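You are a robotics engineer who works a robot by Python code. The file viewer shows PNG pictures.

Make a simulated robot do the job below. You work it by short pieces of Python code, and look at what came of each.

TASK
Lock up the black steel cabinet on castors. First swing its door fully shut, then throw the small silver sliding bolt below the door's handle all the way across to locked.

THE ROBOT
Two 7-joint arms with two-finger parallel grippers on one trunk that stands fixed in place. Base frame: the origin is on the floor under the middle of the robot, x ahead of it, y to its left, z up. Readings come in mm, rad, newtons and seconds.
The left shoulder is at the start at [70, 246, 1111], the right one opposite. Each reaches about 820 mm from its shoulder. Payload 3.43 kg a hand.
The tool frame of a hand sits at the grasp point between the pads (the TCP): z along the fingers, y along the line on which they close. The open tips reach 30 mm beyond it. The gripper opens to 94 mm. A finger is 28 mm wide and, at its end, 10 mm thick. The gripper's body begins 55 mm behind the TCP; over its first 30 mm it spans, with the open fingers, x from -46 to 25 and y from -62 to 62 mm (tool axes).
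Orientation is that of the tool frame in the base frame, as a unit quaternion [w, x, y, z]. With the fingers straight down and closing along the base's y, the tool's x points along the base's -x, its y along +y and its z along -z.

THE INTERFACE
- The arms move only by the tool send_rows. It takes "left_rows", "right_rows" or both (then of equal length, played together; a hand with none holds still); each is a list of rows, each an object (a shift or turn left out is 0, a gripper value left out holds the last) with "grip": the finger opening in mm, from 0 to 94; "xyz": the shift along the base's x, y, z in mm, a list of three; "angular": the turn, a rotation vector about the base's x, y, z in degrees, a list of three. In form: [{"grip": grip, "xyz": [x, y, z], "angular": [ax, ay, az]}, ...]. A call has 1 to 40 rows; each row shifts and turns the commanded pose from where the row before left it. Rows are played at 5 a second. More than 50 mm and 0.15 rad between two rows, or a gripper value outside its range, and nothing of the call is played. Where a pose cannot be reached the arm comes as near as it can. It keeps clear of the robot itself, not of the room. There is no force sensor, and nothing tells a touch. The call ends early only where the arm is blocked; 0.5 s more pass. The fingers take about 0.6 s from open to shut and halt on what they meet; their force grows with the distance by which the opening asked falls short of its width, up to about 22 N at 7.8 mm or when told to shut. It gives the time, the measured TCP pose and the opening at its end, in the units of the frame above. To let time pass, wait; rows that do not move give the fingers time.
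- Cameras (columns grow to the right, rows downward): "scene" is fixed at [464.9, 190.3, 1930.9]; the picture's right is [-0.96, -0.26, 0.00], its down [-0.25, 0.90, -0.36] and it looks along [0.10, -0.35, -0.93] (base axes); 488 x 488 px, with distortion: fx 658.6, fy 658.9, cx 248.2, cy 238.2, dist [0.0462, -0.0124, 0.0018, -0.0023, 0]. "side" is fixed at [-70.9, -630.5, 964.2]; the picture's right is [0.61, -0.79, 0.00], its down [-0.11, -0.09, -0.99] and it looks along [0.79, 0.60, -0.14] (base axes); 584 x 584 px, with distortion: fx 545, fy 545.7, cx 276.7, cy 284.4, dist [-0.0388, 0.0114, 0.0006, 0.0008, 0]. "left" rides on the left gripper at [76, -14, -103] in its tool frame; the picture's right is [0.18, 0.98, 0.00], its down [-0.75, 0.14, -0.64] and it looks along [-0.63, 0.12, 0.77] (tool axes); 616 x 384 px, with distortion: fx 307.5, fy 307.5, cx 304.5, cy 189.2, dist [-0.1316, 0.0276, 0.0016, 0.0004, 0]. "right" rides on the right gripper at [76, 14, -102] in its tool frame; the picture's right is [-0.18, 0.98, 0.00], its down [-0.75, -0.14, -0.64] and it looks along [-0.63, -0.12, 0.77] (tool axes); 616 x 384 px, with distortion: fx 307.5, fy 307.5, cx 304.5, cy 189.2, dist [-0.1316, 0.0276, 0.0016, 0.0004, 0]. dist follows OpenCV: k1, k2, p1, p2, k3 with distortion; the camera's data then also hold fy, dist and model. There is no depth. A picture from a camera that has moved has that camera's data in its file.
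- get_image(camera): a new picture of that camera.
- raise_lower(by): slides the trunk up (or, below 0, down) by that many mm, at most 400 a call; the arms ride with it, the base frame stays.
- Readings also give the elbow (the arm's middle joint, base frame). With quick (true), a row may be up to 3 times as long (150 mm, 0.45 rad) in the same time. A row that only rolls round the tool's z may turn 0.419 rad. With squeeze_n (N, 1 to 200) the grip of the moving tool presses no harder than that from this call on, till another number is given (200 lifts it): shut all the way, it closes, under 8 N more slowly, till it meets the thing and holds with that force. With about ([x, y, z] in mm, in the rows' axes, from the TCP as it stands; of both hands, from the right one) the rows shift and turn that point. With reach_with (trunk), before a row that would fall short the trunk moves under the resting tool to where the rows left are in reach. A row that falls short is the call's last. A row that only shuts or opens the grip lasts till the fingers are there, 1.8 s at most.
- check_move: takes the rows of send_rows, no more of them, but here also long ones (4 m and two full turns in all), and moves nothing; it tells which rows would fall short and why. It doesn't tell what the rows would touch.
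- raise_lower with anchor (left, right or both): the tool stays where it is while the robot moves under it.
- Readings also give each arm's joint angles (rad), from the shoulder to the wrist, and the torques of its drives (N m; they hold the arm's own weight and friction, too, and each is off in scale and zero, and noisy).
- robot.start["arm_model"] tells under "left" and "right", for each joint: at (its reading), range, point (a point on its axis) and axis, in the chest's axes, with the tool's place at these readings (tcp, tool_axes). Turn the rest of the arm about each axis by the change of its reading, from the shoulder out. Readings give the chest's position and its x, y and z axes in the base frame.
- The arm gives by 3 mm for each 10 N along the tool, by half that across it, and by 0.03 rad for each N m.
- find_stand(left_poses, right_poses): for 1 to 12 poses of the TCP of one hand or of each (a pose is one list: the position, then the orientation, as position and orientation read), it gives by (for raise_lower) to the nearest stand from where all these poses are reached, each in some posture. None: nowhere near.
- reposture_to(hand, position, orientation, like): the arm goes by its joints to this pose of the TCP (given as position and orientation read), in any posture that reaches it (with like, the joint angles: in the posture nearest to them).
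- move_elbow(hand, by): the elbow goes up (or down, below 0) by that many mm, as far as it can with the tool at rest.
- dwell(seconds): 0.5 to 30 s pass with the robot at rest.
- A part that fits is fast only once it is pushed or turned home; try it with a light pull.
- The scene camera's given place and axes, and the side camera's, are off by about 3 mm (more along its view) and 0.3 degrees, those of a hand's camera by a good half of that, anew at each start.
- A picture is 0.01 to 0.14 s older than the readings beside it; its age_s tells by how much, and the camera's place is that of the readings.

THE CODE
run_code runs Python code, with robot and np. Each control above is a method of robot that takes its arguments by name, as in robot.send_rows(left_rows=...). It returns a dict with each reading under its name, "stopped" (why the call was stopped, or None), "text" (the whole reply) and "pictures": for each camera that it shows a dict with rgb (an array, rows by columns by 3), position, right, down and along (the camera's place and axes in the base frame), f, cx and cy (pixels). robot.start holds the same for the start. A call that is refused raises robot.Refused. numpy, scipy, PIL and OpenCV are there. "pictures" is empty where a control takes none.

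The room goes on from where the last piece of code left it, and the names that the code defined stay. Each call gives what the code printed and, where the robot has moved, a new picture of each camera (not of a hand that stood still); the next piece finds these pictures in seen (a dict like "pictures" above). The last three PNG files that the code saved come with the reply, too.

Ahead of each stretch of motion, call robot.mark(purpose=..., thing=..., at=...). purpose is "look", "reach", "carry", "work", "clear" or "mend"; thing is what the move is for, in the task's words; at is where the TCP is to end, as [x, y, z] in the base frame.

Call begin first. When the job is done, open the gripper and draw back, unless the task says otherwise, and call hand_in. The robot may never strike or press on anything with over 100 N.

Request:
begin()

```text
The code runs in /workdir/runs/start0.
clock: 0.0
left_position: [570.5, 62.3, 973.5]
left_orientation: [0.0, 0.0, 1.0, 0.0]
left_width: 93.7
left_joint angles: [2.374, -0.182, 0.33, 1.285, 0.236, -1.271, 0.77]
left_joint torques: [15.6, 3.44, 1.13, -7.88, 0.16, 0.06, 0.03]
left_elbow: [286.4, 185.7, 1297.2]
right_position: [402.2, -279.9, 974.8]
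right_orientation: [0.0, -0.001, 1.0, 0.0]
right_width: 93.8
right_joint angles: [2.958, 0.469, 0.07, 2.203, -0.361, -1.025, 0.7]
right_joint torques: [12.19, -6.3, 4.8, -6.99, -0.02, 0.08, 0.1]
right_elbow: [143.3, -376.2, 1360.8]
trunk travel left (down, up): [-691.0, 149.0]
chest position: [-0.4, -0.3, 1110.3]
chest axes: [[1.0, 0.0, -0.0001], [0.0, 1.0, 0.0001], [0.0001, -0.0001, 1.0]]
at 0 s; pictures: scene, right, left, side
```

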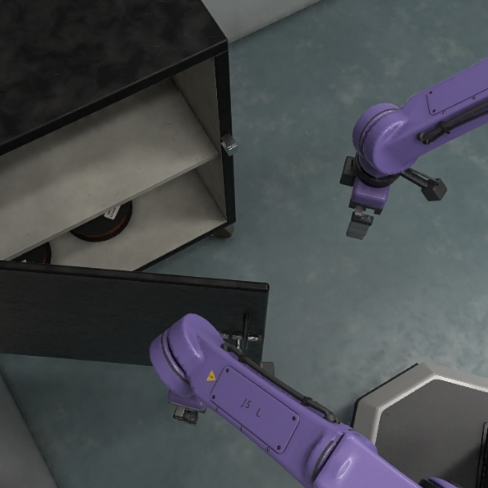

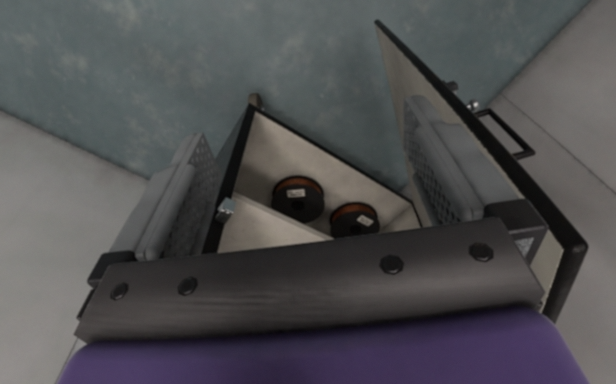

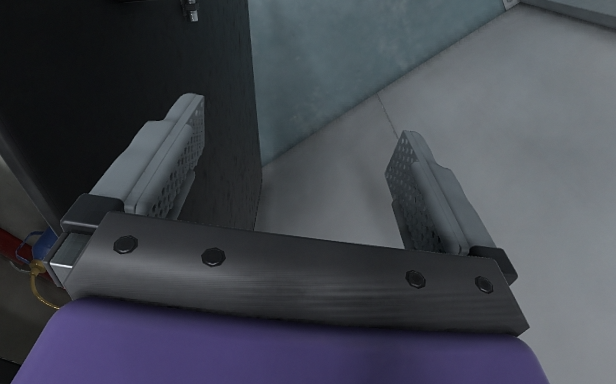

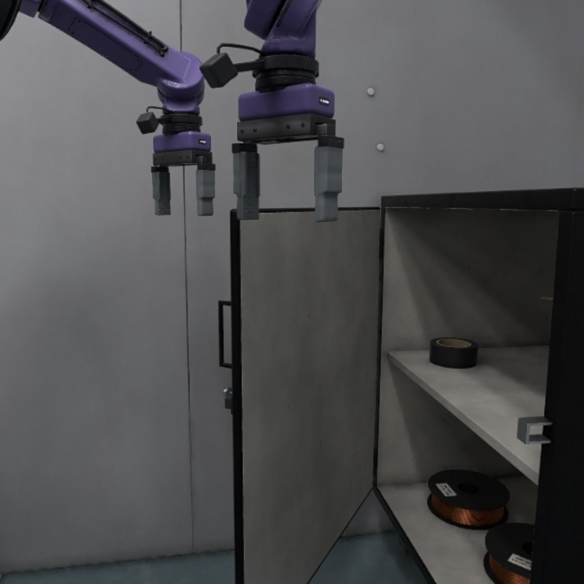

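```python
import numpy as np, cv2
from PIL import Image
print(robot.start.keys())
P=robot.start['pictures']
for k,v in P.items():
    print(k,{a:(b if a!='rgb' else b.shape) for a,b in v.items()})
print(robot.start['arm_model'])
def save(name,rgb,box=None,s=3,gamma=1.0):
    im=rgb
    if box: im=rgb[box[1]:box[3],box[0]:box[2]]
    im=(255*(im/255.)**gamma).astype(np.uint8)
    im=cv2.resize(im,None,fx=s,fy=s,interpolation=cv2.INTER_CUBIC)
    Image.fromarray(im).save(name)
save('a.png',P['scene']['rgb'],s=2.5,gamma=0.6)
save('b.png',P['side']['rgb'],s=2,gamma=0.6)
save('c.png',P['right']['rgb'],s=2,gamma=0.6)
```

```text
dict_keys(['stopped', 'text', 'clock', 'left_position', 'left_orientation', 'left_width', 'left_joint angles', 'left_joint torques', 'left_elbow', 'right_position', 'right_orientation', 'right_width', 'right_joint angles', 'right_joint torques', 'right_elbow', 'trunk travel left (down, up)', 'chest position', 'chest axes', 'pictures', 'arm_model'])
scene {'position': array([ 464.9,  190.3, 1930.9]), 'right': array([-0.9647, -0.2635,  0.    ]), 'down': array([-0.2455,  0.8985, -0.3639]), 'along': array([ 0.0959, -0.351 , -0.9315]), 'f': 658.6, 'cx': 248.2, 'cy': 238.2, 'fy': 658.9, 'dist': array([ 0.0462, -0.0124,  0.0018, -0.0023,  0.    ]), 'model': 'radial', 'age_s': 0.112, 'rgb': (488, 488, 3)}
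right {'position': array([ 326.2, -266.5, 1076.5]), 'right': array([0.1827, 0.9832, 0.001 ]), 'down': array([ 0.7542, -0.1407,  0.6415]), 'along': array([ 0.6308, -0.1165, -0.7671]), 'f': 307.5, 'cx': 304.5, 'cy': 189.2, 'fy': 307.5, 'dist': array([-0.1316,  0.0276,  0.0016,  0.0004,  0.    ]), 'model': 'radial', 'age_s': 0.046, 'rgb': (384, 616, 3)}
left {'position': array([ 494.3,   49.5, 1076.2]), 'right': array([-0.1848,  0.9827, -0.0011]), 'down': array([0.7532, 0.1424, 0.6422]), 'along': array([ 0.6313,  0.1178, -0.7665]), 'f': 307.5, 'cx': 304.5, 'cy': 189.2, 'fy': 307.5, 'dist': array([-0.1316,  0.0276,  0.0016,  0.0004,  0.    ]), 'model': 'radial', 'age_s': 0.032, 'rgb': (384, 616, 3)}
side {'position': array([ -70.9, -630.5,  964.2]), 'right': array([ 0.6089, -0.7932,  0.    ]), 'down': array([-0.1133, -0.0869, -0.9898]), 'along': array([ 0.7851,  0.6027, -0.1428]), 'f': 545.0, 'cx': 276.7, 'cy': 284.4, 'fy': 545.7, 'dist': array([-0.0388,  0.0114,  0.0006,  0.0008,  0.    ]), 'model': 'radial', 'age_s': 0.091, 'rgb': (584, 584, 3)}
{'left': {'at': [2.37365, -0.18117, 0.32987, 1.28491, 0.23649, -1.2699, 0.76969], 'range': [[-1.15192, 2.96706], [-0.40143, 2.56563], [-2.56563, 2.56563], [0.03491, 2.51327], [-2.86234, 2.86234], [-2.86234, 2.86234], [-3.00197, 3.00197]], 'point': [[69.8, 177.2, 0.1], [69.8, 246.4, 0.1], [129.2, 230.8, 61.5], [286.6, 184.8, 184.2], [387.1, 144.2, 159.8], [570.6, 63.1, 52.6], [570.6, 63.1, -2.4]], 'axis': [[0.0, -1.0, 0.0001], [-0.7194, 0.0001, 0.6945], [-0.6832, 0.18, -0.7077], [0.3514, 0.9306, -0.1025], [-0.8068, 0.3566, 0.4711], [-0.603, -0.6219, 0.4996], [-0.0014, 0.0005, 1.0]], 'slides': [False, False, False, False, False, False, False], 'tcp': [570.8, 63.0, -137.4], 'tool_axes': [[-1.0, -0.0004, -0.0014], [-0.0004, 1.0, -0.0005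], [0.0014, -0.0005, -1.0]]}, 'right': {'at': [2.95921, 0.46949, 0.06894, 2.20313, -0.36163, -1.02433, 0.69953], 'range': [[-1.15192, 2.96706], [-0.40143, 2.56563], [-2.56563, 2.56563], [0.03491, 2.51327], [-2.86234, 2.86234], [-2.86234, 2.86234], [-3.00197, 3.00197]], 'point': [[69.8, -176.9, 0.1], [69.8, -246.2, 0.1], [83.9, -285.4, 76.3], [145.9, -375.3, 249.6], [242.0, -351.1, 199.5], [401.3, -279.0, 54.0], [401.4, -279.0, -1.0]], 'axis': [[0.0, -1.0, 0.0001], [0.9834, 0.0, -0.1813], [0.1617, -0.4524, 0.8771], [0.014, 0.8897, 0.4563], [0.7004, 0.317, -0.6396], [0.5576, -0.6627, -0.4999], [0.0004, 0.0, -1.0]], 'slides': [False, False, False, False, False, False, False], 'tcp': [401.4, -279.0, -136.0], 'tool_axes': [[-1.0, 0.0003, -0.0004], [0.0003, 1.0, 0.0], [0.0004, 0.0, -1.0]]}}
at 0 s; pictures: a.png, b.png, c.png
```

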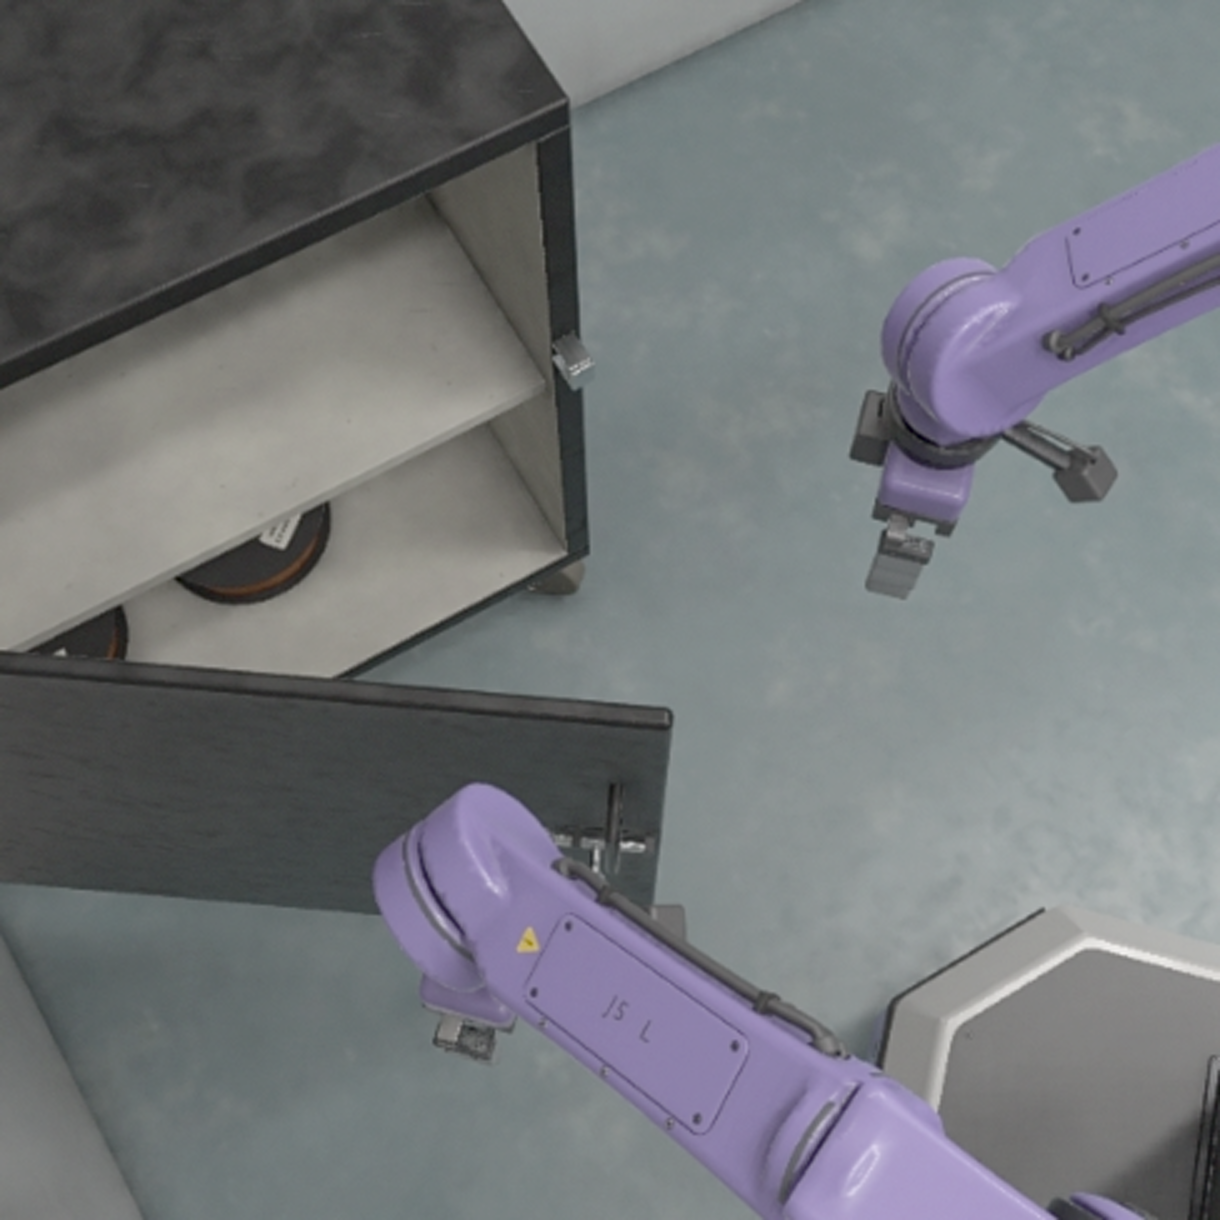

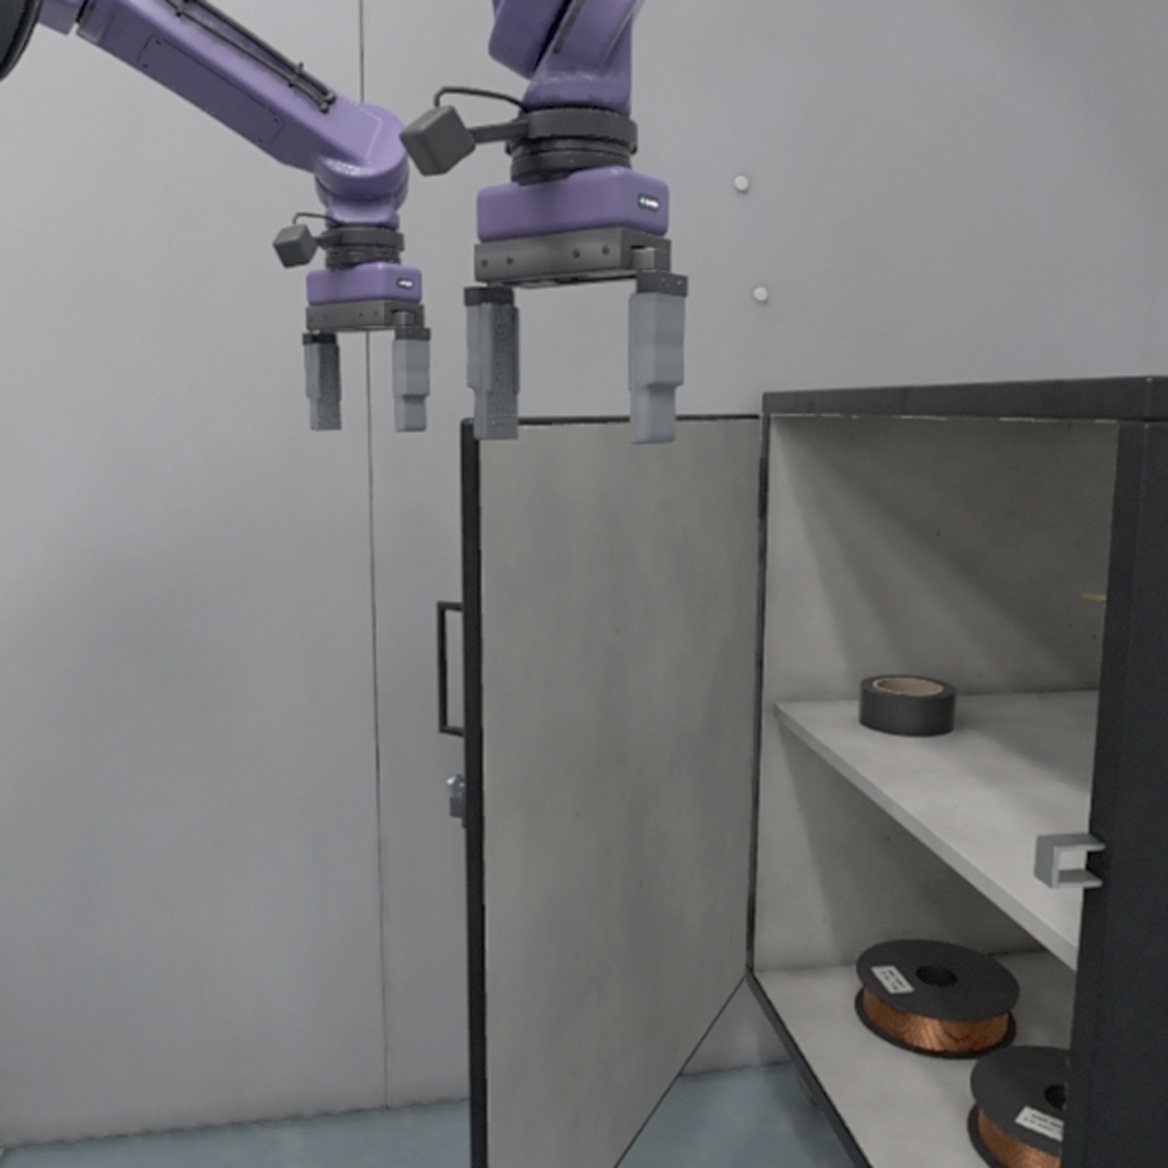

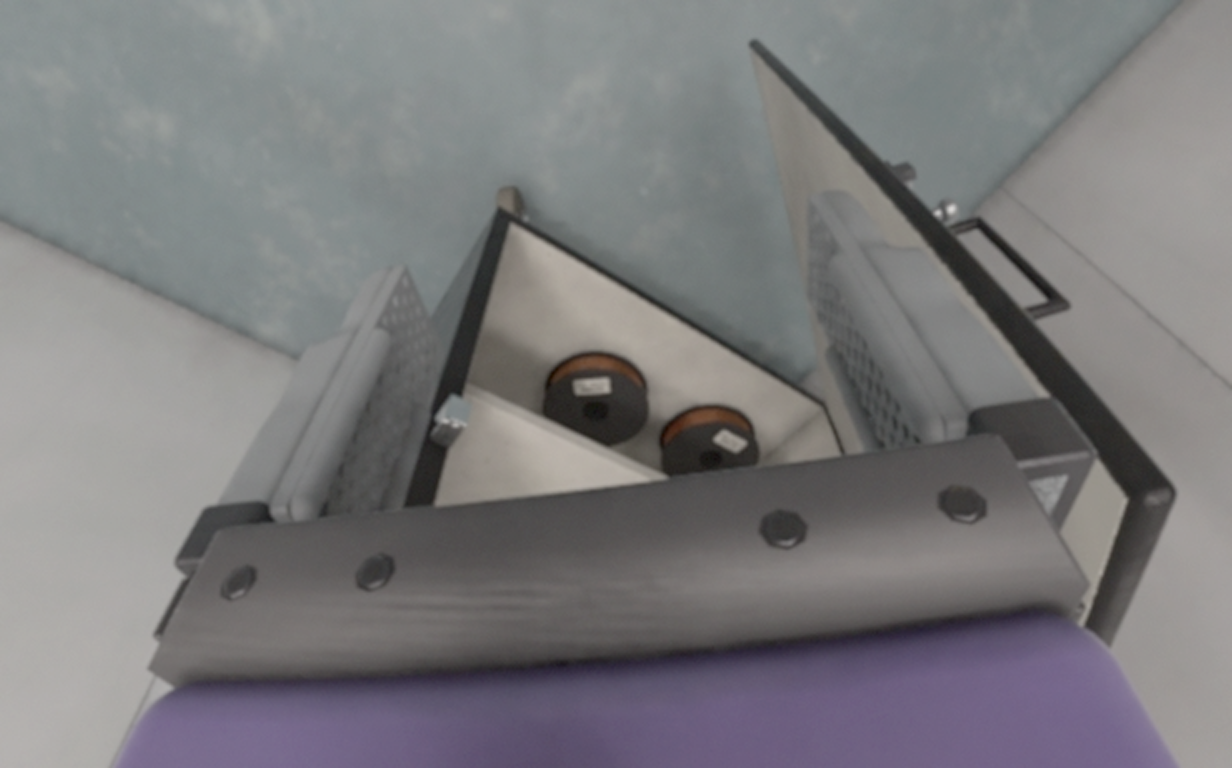

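```python
def grid(name,rgb,box,s=8,gamma=0.6,step=10):
    im=rgb[box[1]:box[3],box[0]:box[2]]
    im=(255*(im/255.)**gamma).astype(np.uint8)
    im=cv2.resize(im,None,fx=s,fy=s,interpolation=cv2.INTER_CUBIC).copy()
    for x in range((box[0]//step+1)*step,box[2],step):
        X=int((x-box[0]+0.5)*s); cv2.line(im,(X,0),(X,8),(255,255,0),1); cv2.putText(im,str(x),(X-12,20),0,0.38,(255,255,0),1)
        cv2.line(im,(X,im.shape[0]-8),(X,im.shape[0]),(255,255,0),1)
    for y in range((box[1]//step+1)*step,box[3],step):
        Y=int((y-box[1]+0.5)*s); cv2.line(im,(0,Y),(8,Y),(255,255,0),1); cv2.putText(im,str(y),(10,Y+4),0,0.38,(255,255,0),1)
        cv2.line(im,(im.shape[1]-8,Y),(im.shape[1],Y),(255,255,0),1)
    for x in range((box[0]//step+1)*step,box[2],step):
        for y in range((box[1]//step+1)*step,box[3],step):
            cv2.circle(im,(int((x-box[0]+0.5)*s),int((y-box[1]+0.5)*s)),1,(255,0,0),-1)
    if name: Image.fromarray(im).save(name)
    return im
grid('a.png',P['scene']['rgb'],(195,270,295,380),s=10)
grid('b.png',P['side']['rgb'],(190,280,270,430),s=8)
grid('c.png',P['left']['rgb'],(110,0,270,100),s=8)
```

```text
at 0 s; pictures: a.png, b.png, c.png
```

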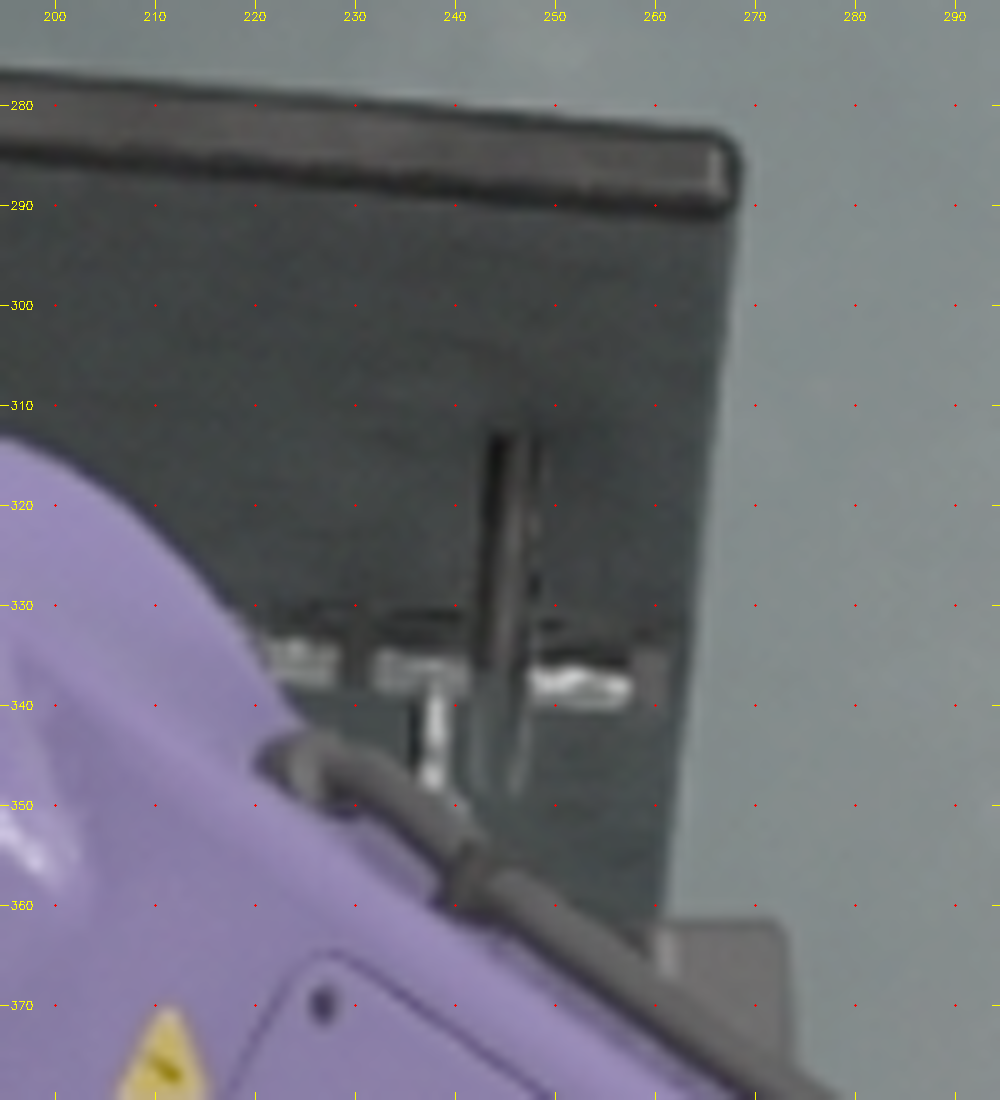

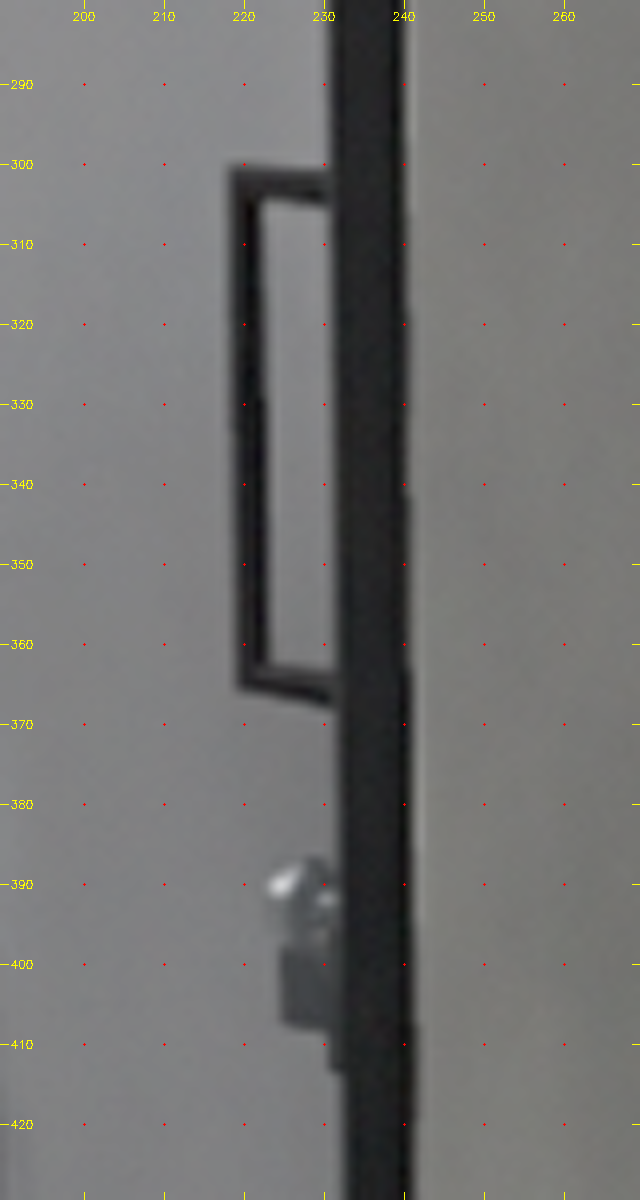

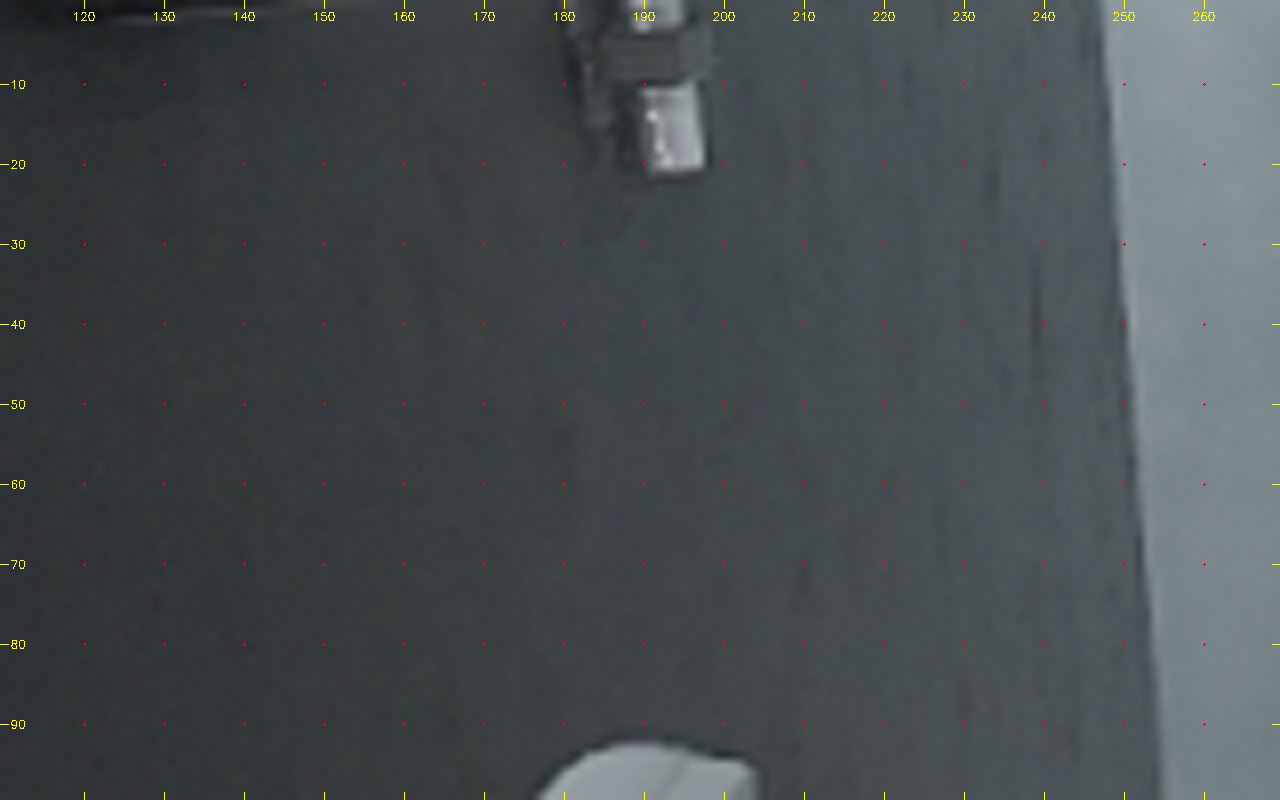

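```python
grid('a.png',P['scene']['rgb'],(195,25,265,250),s=6)
grid('b.png',P['side']['rgb'],(490,390,584,470),s=10)
grid('c.png',P['right']['rgb'],(425,60,600,270),s=6)
```

```text
at 0 s; pictures: a.png, b.png, c.png
```

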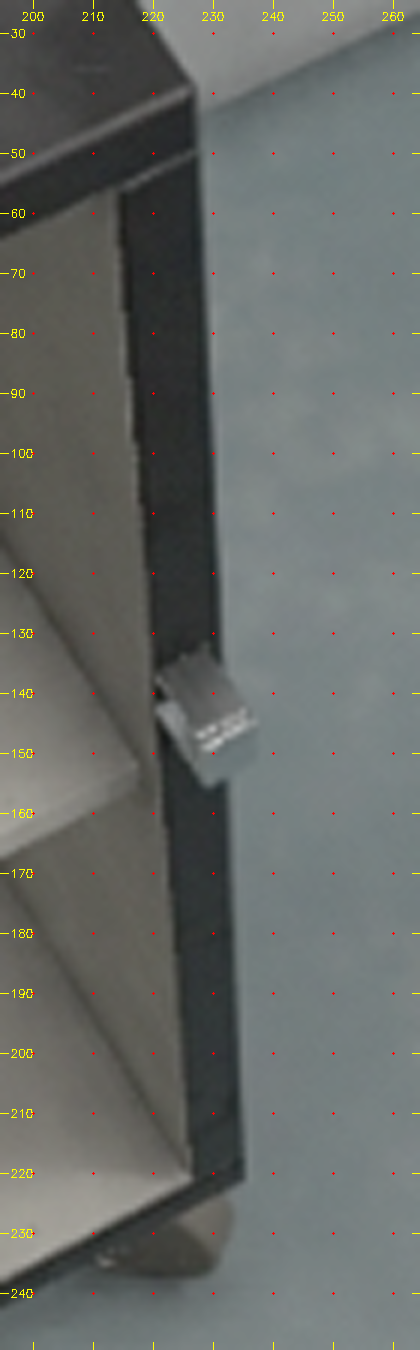

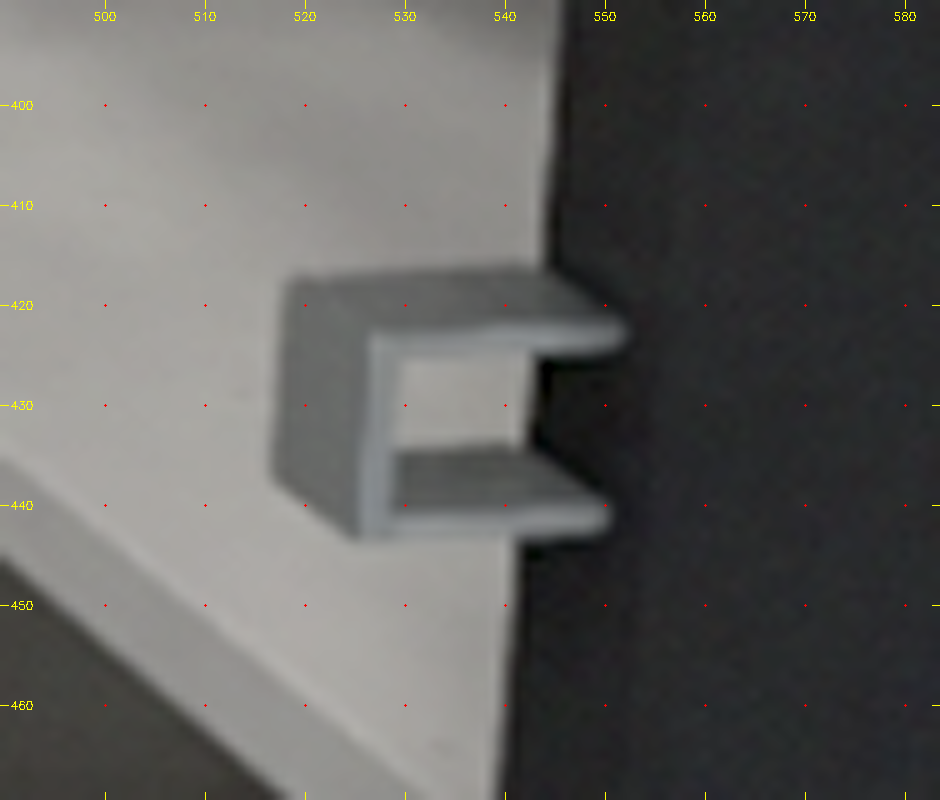

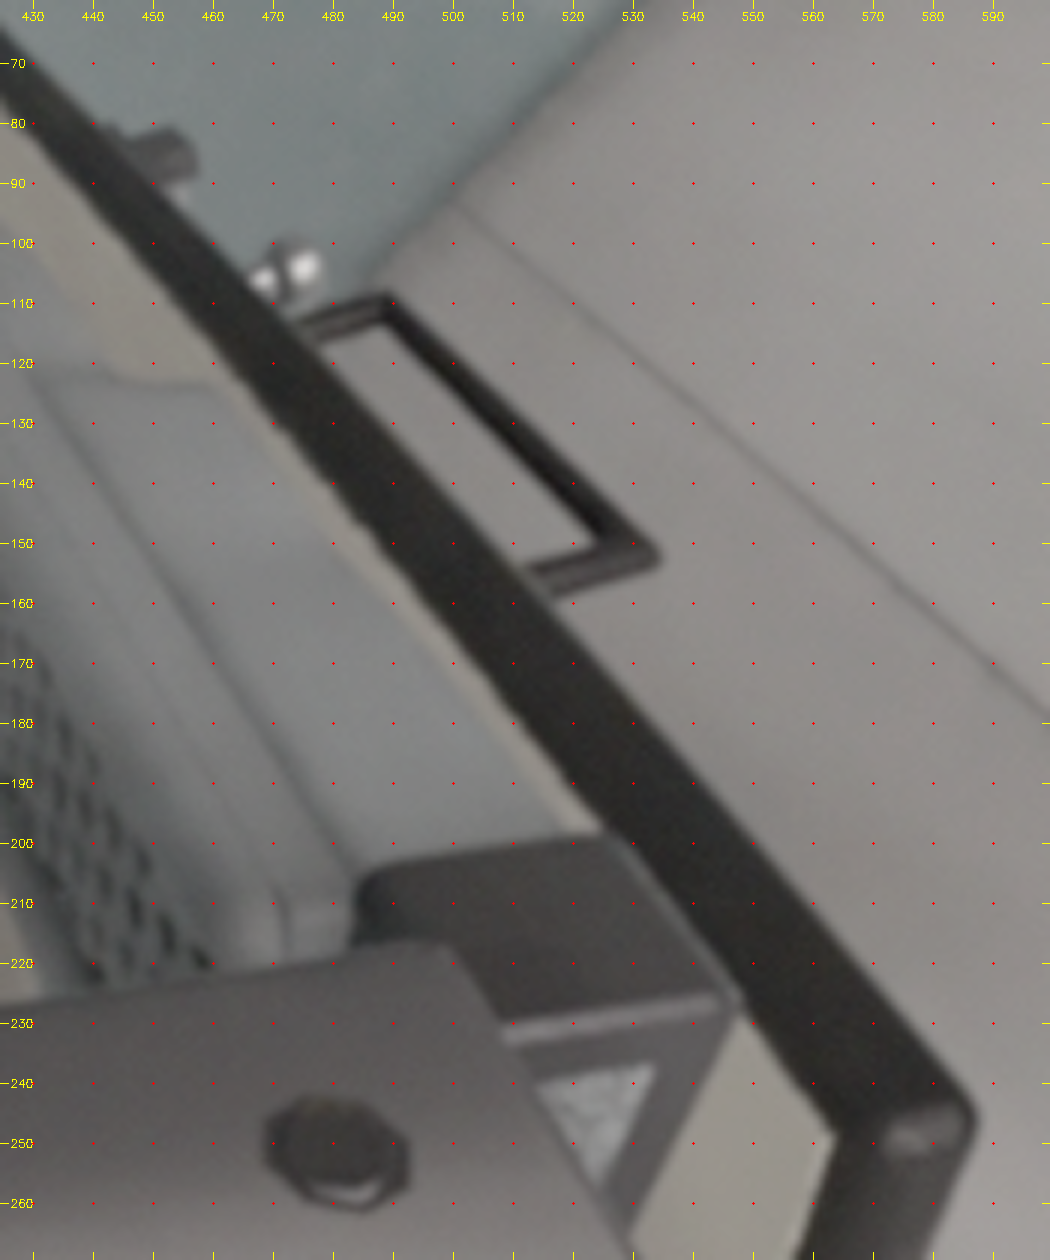

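```python
def Kmat(c): return np.array([[c['f'],0,c['cx']],[0,c.get('fy',c['f']),c['cy']],[0,0,1.]])
def Rc(c): 
    R=np.array([c['right'],c['down'],c['along']]); u,s,vt=np.linalg.svd(R); return u@vt
def ray(c,uv):
    p=cv2.undistortPointsIter(np.array([[uv]],float),Kmat(c),np.array(c['dist']),None,None,(3,50,1e-9))[0,0]
    d=Rc(c).T@np.array([p[0],p[1],1]); return np.array(c['position']),d/np.linalg.norm(d)
def proj(c,X):
    X=np.atleast_2d(np.array(X,float)); Y=(X-c['position'])@Rc(c).T
    return cv2.projectPoints(Y,np.zeros(3),np.zeros(3),Kmat(c),np.array(c['dist']))[0][:,0]
def tri(*obs):
    A=np.zeros((3,3));b=np.zeros(3);rs=[]
    for c,uv in obs:
        o,d=ray(c,uv);M=np.eye(3)-np.outer(d,d);A+=M;b+=M@o;rs.append((o,M))
    X=np.linalg.solve(A,b)
    return X.round(1),[round(float(np.linalg.norm(M@(X-o))),1) for o,M in rs]
def onz(c,uv,z):
    o,d=ray(c,uv);return (o+d*(z-o[2])/d[2]).round(1)
def onplane(c,uv,p,n):
    o,d=ray(c,uv);return (o+d*((np.array(p)-o)@n)/(d@n)).round(1)
S,D,Rr,L=P['scene'],P['side'],P['right'],P['left']
print('door top free corner',tri((S,(266,286)),(D,(235,211)),(Rr,(578,248))))
print('handle top outer',tri((D,(220,302)),(Rr,(531,152))))
print('handle bot outer',tri((D,(221,364)),(Rr,(488.5,111))))
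print('knob',tri((D,(228,392)),(Rr,(472.5,104.5))), tri((D,(228,392)),(Rr,(472.5,104.5)),(S,(237.5,352))))
print('keeper top outer-right',tri((S,(236,143)),(D,(526.5,422.5))))
print('keeper top outer-left',tri((S,(227,147)),(D,(518,417.5))))
print('keeper top in-right',tri((S,(229,132)),(D,(552,421.5))))
print('cab top right front corner',tri((S,(226.5,39)),(D,(574,188))))
print('door bottom free',onplane(Rr,(378,21),[490,-100,0],np.array([1,0,0.])))
grid('a.png',P['side']['rgb'],(350,180,420,260),s=10)
grid('b.png',P['side']['rgb'],(500,170,584,250),s=10)
grid('c.png',P['side']['rgb'],(350,440,430,520),s=10)
```

```text
door top free corner (array([ 515.7, -106.4,  955.9]), [2.6, 1.4, 2.1])
handle top outer (array([531.8, -58.2, 817.6]), [0.4, 0.4])
handle bot outer (array([532. , -58.7, 719.1]), [0.8, 0.8])
knob (array([547.3, -57.1, 668.9]), [0.2, 0.2]) (array([551.3, -54.1, 665.8]), [1.3, 2.3, 1.7])
keeper top outer-right (array([ 674.7, -480.7,  682.9]), [4.5, 4.5])
keeper top outer-left (array([ 690.8, -466.5,  681.5]), [4.9, 4.9])
keeper top in-right (array([ 697.9, -505.7,  681.9]), [2.3, 2.3])
cab top right front corner (array([ 695.4, -510.7,  988.4]), [2.0, 2.0])
door bottom free [ 490.  -123.4  308.3]
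at 0 s; pictures: a.png, b.png, c.png
```

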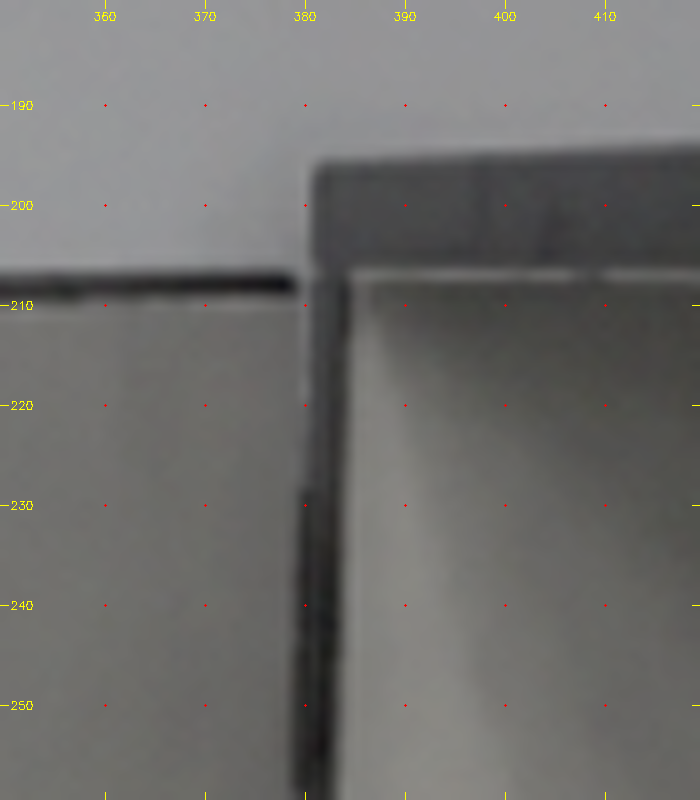

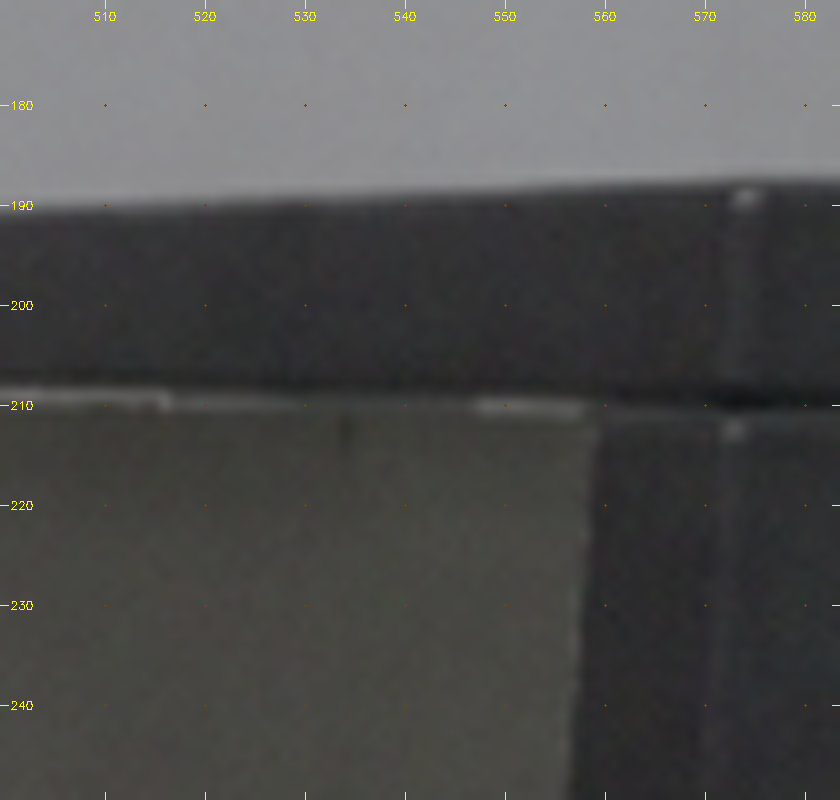

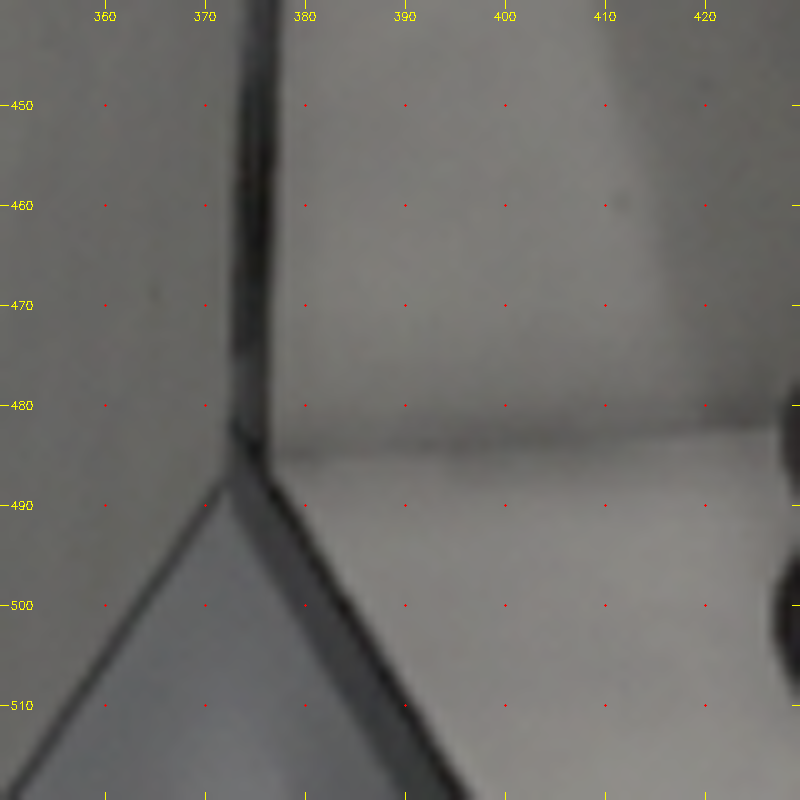

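```python
grid('a.png',P['scene']['rgb'],(0,120,120,300),s=7)
grid('b.png',P['right']['rgb'],(200,80,300,240),s=8)
grid('c.png',P['right']['rgb'],(355,0,435,240),s=5)
```

```text
at 0 s; pictures: a.png, b.png, c.png
```

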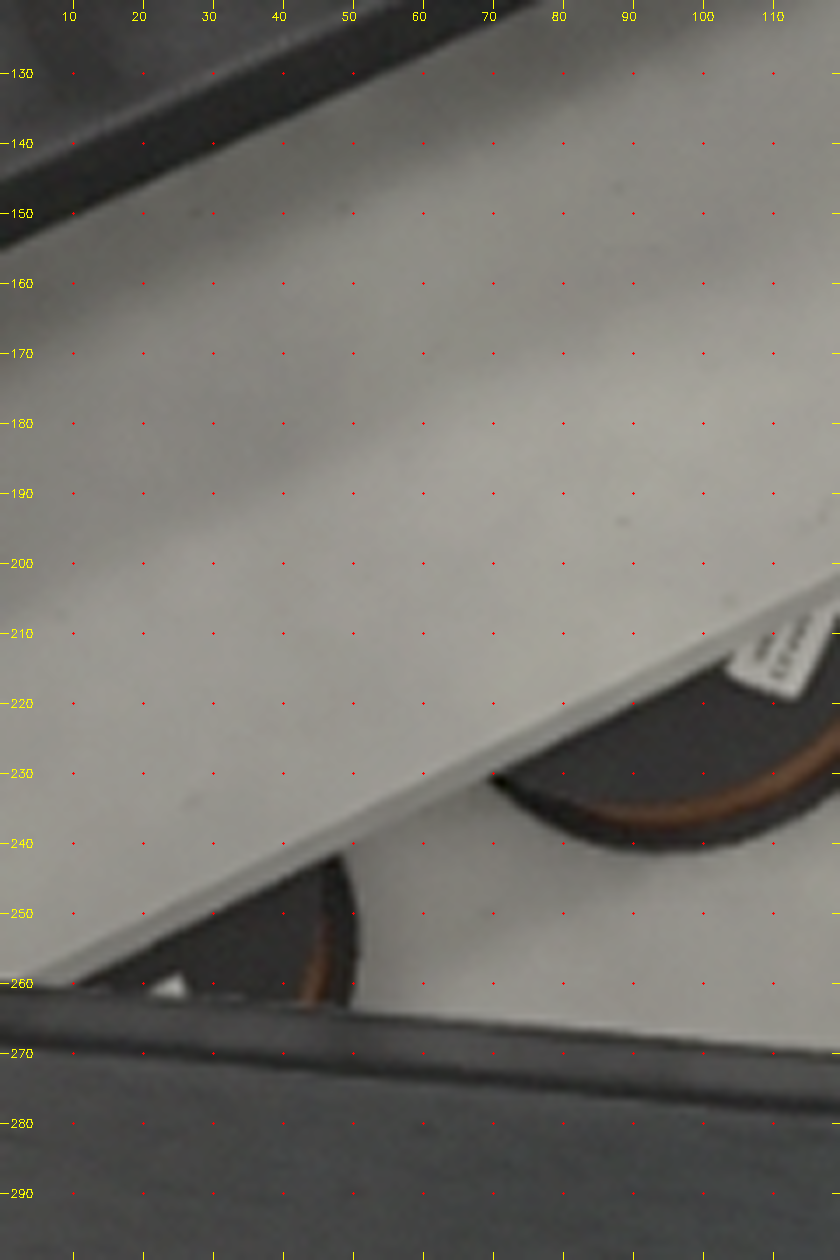

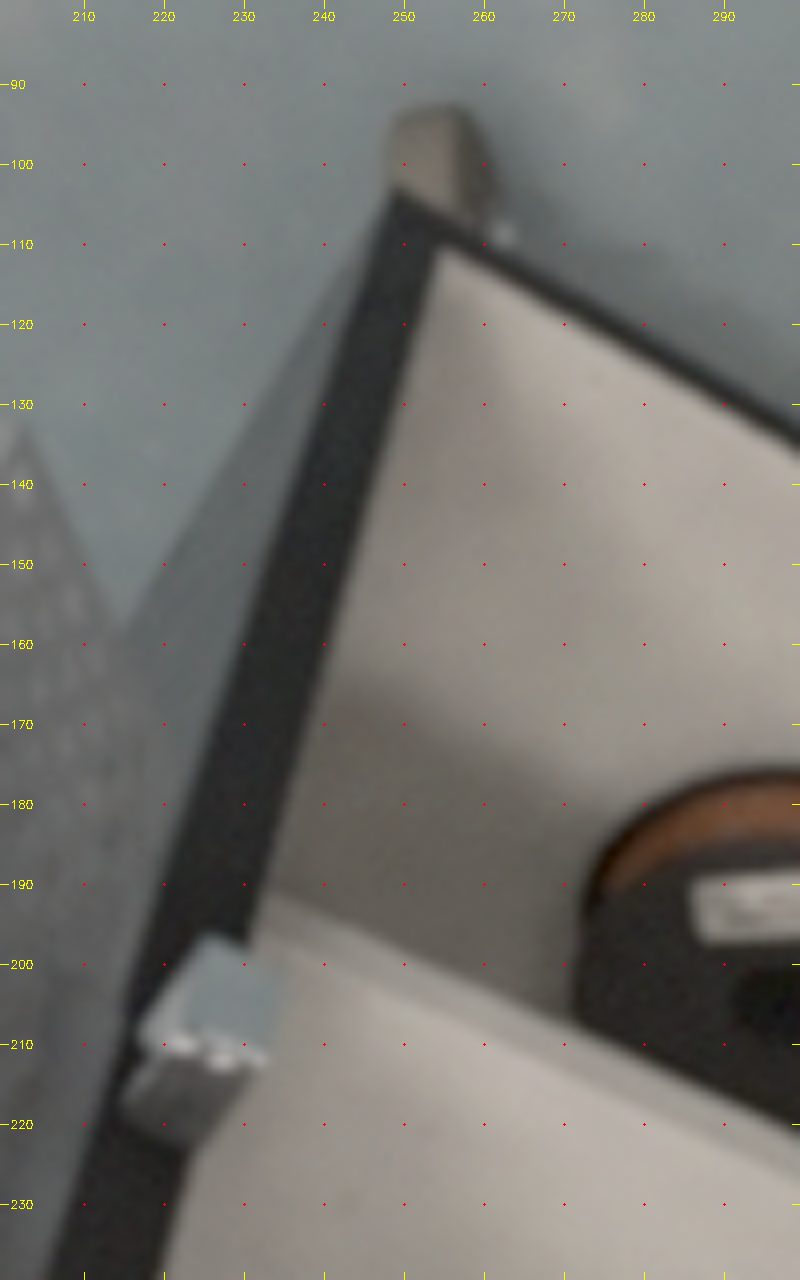

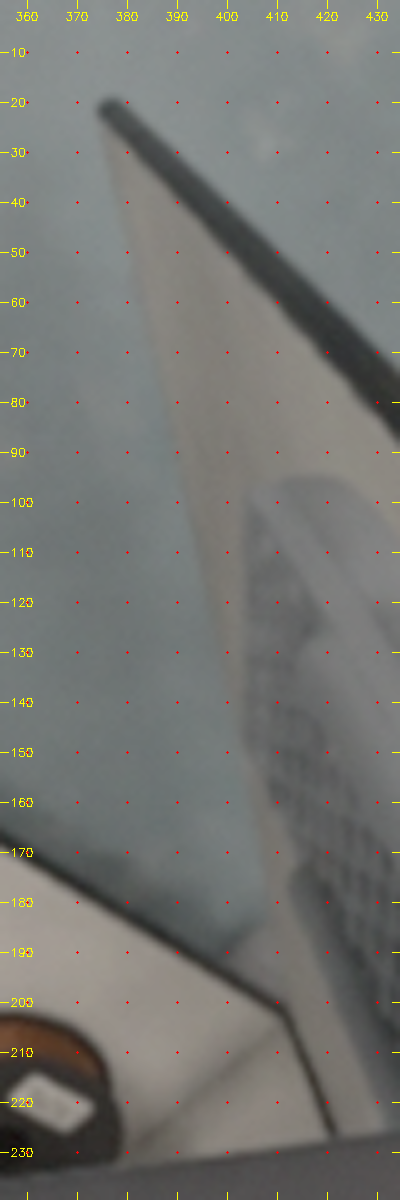

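```python
for z in (956,960):
    print('door inner edge',onz(S,(0,260),z),onz(S,(110,269.5),z),onz(S,(266,282.5),z))
    print('door outer edge',onz(S,(0,268.5),z),onz(S,(110,278),z),onz(S,(266,290.5),z))
print('cab front top edge',onz(S,(0,145),988),onz(S,(55,120),988),onz(S,(226.5,39),988))
print('cab front lower edge',onz(S,(0,155),960),onz(S,(76,120),960),onz(S,(227,49.5),960))
print('cab side top',onz(S,(226.5,39),988),onz(S,(201,0),988))
print('inner bottom left corner',tri((D,(376,486)),(Rr,(411,202.5))))
print('inner bottom right corner',tri((S,(226.3,220.5)),(Rr,(254.3,110.5))))
print('outer bottom right corner',tri((S,(235.3,221)),(Rr,(249,103))))
print('keeper top outer-right',tri((S,(236,143)),(D,(526.5,422.5)),(Rr,(221,210))))
print('keeper top outer-left',tri((S,(227,147)),(D,(518,417.5)),(Rr,(232.5,212))))
for uv in [(381,196),(379,207),(380,240)]:
    o,d=ray(D,uv); print(uv,[(o+d*t).round(0) for t in (1150,1200,1250)])
```

```text
door inner edge [928.1 -40.5 956. ] [758.8 -70.2 956. ] [ 519.3 -113.4  956. ]
door outer edge [922.6 -27.6 956. ] [754.1 -57.1 956. ] [ 516.  -100.9  956. ]
door inner edge [926.2 -39.5 960. ] [757.6 -69.1 960. ] [ 519.1 -112.1  960. ]
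door outer edge [920.7 -26.7 960. ] [752.9 -56.1 960. ] [515.8 -99.7 960. ]
cab front top edge [ 990.4 -215.6  988. ] [ 922.8 -282.7  988. ] [ 696.  -513.5  988. ]
cab front lower edge [ 998.7 -210.2  960. ] [ 902.5 -306.2  960. ] [ 695.8 -512.9  960. ]
cab side top [ 696.  -513.5  988. ] [ 762.6 -582.1  988. ]
inner bottom left corner (array([1172.9,   -9.1,  219.6]), [2.4, 2.4])
inner bottom right corner (array([ 719.7, -504.5,  173.8]), [3.7, 3.7])
outer bottom right corner (array([ 696.5, -516.6,  159.8]), [2.6, 2.6])
keeper top outer-right (array([ 673.3, -481.6,  682.3]), [4.9, 4.5, 2.4])
keeper top outer-left (array([ 688.4, -466.9,  679.3]), [6.9, 4.1, 5.0])
(381, 196) [array([ 955., -112.,  984.]), array([1000.,  -90.,  985.]), array([1045.,  -67.,  986.])]
(379, 207) [array([ 954., -109.,  962.]), array([999., -86., 962.]), array([1043.,  -64.,  962.])]
(380, 240) [array([ 954., -113.,  894.]), array([998., -91., 891.]), array([1043.,  -68.,  888.])]
at 0 s; pictures: none, as the robot has not moved
```

```python
from scipy.spatial.transform import Rotation as Ro, Slerp
def Rtool(psi,th,roll=0):
    p,t=np.radians([psi,th])
    z=np.array([np.cos(t)*np.cos(p),np.cos(t)*np.sin(p),-np.sin(t)])
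    y=np.array([-np.sin(p),np.cos(p),0]); x=np.cross(y,z)
    return Ro.from_matrix(np.array([x,y,z]).T)*Ro.from_euler('z',roll,degrees=True)
def q(R): x=R.as_quat(); return [float(x[3]),float(x[0]),float(x[1]),float(x[2])]
def Rq(w): return Ro.from_quat([w[1],w[2],w[3],w[0]])
H=np.array([1211.,23.])   # pivot guess (outer face line)
def dvec(a): a=np.radians(a); return np.array([np.cos(a),np.sin(a),0]),np.array([-np.sin(a),np.cos(a),0])
E0=np.array([515.,-100.5,0]); u0,n0=dvec(10.2)
Ec=np.array([696.,-513,0]); uc,nc=dvec(45.4)
s=np.linalg.solve(np.array([u0[:2],-uc[:2]]).T,(Ec-E0)[:2]); print('outer faces meet',E0+s[0]*u0,s)
def pose(p,R): return [float(v) for v in p]+q(R)
for th in (0,15,30):
  for roll in (0,180,90,-90):
    ps=[]
    for tip,psi in (([560,-92,610],-35),([620,-290,610],-40),([745,-460,610],-45),([735,-455,668],-45),([715,-475,668],-45)):
        R=Rtool(psi,th,roll); ps.append(pose(np.array(tip)-30*R.apply([0,0,1]),R))
    try: print(th,roll,robot.find_stand(right_poses=ps)['text'])
    except Exception as e: print(th,roll,e)
```

```text
outer faces meet [1229.56867422   28.07119773    0.        ] [726.04334793 759.90365911]
0 0 by: -400.0
0 180 by: -400.0
0 90 by: -400.0
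0 -90 by: -400.0
15 0 by: -300.0
15 180 by: -400.0
15 90 by: -400.0
15 -90 by: -400.0
30 0 by: -300.0
30 180 by: -300.0
30 90 by: -300.0
30 -90 by: -300.0
at 0 s; pictures: scene, side
```

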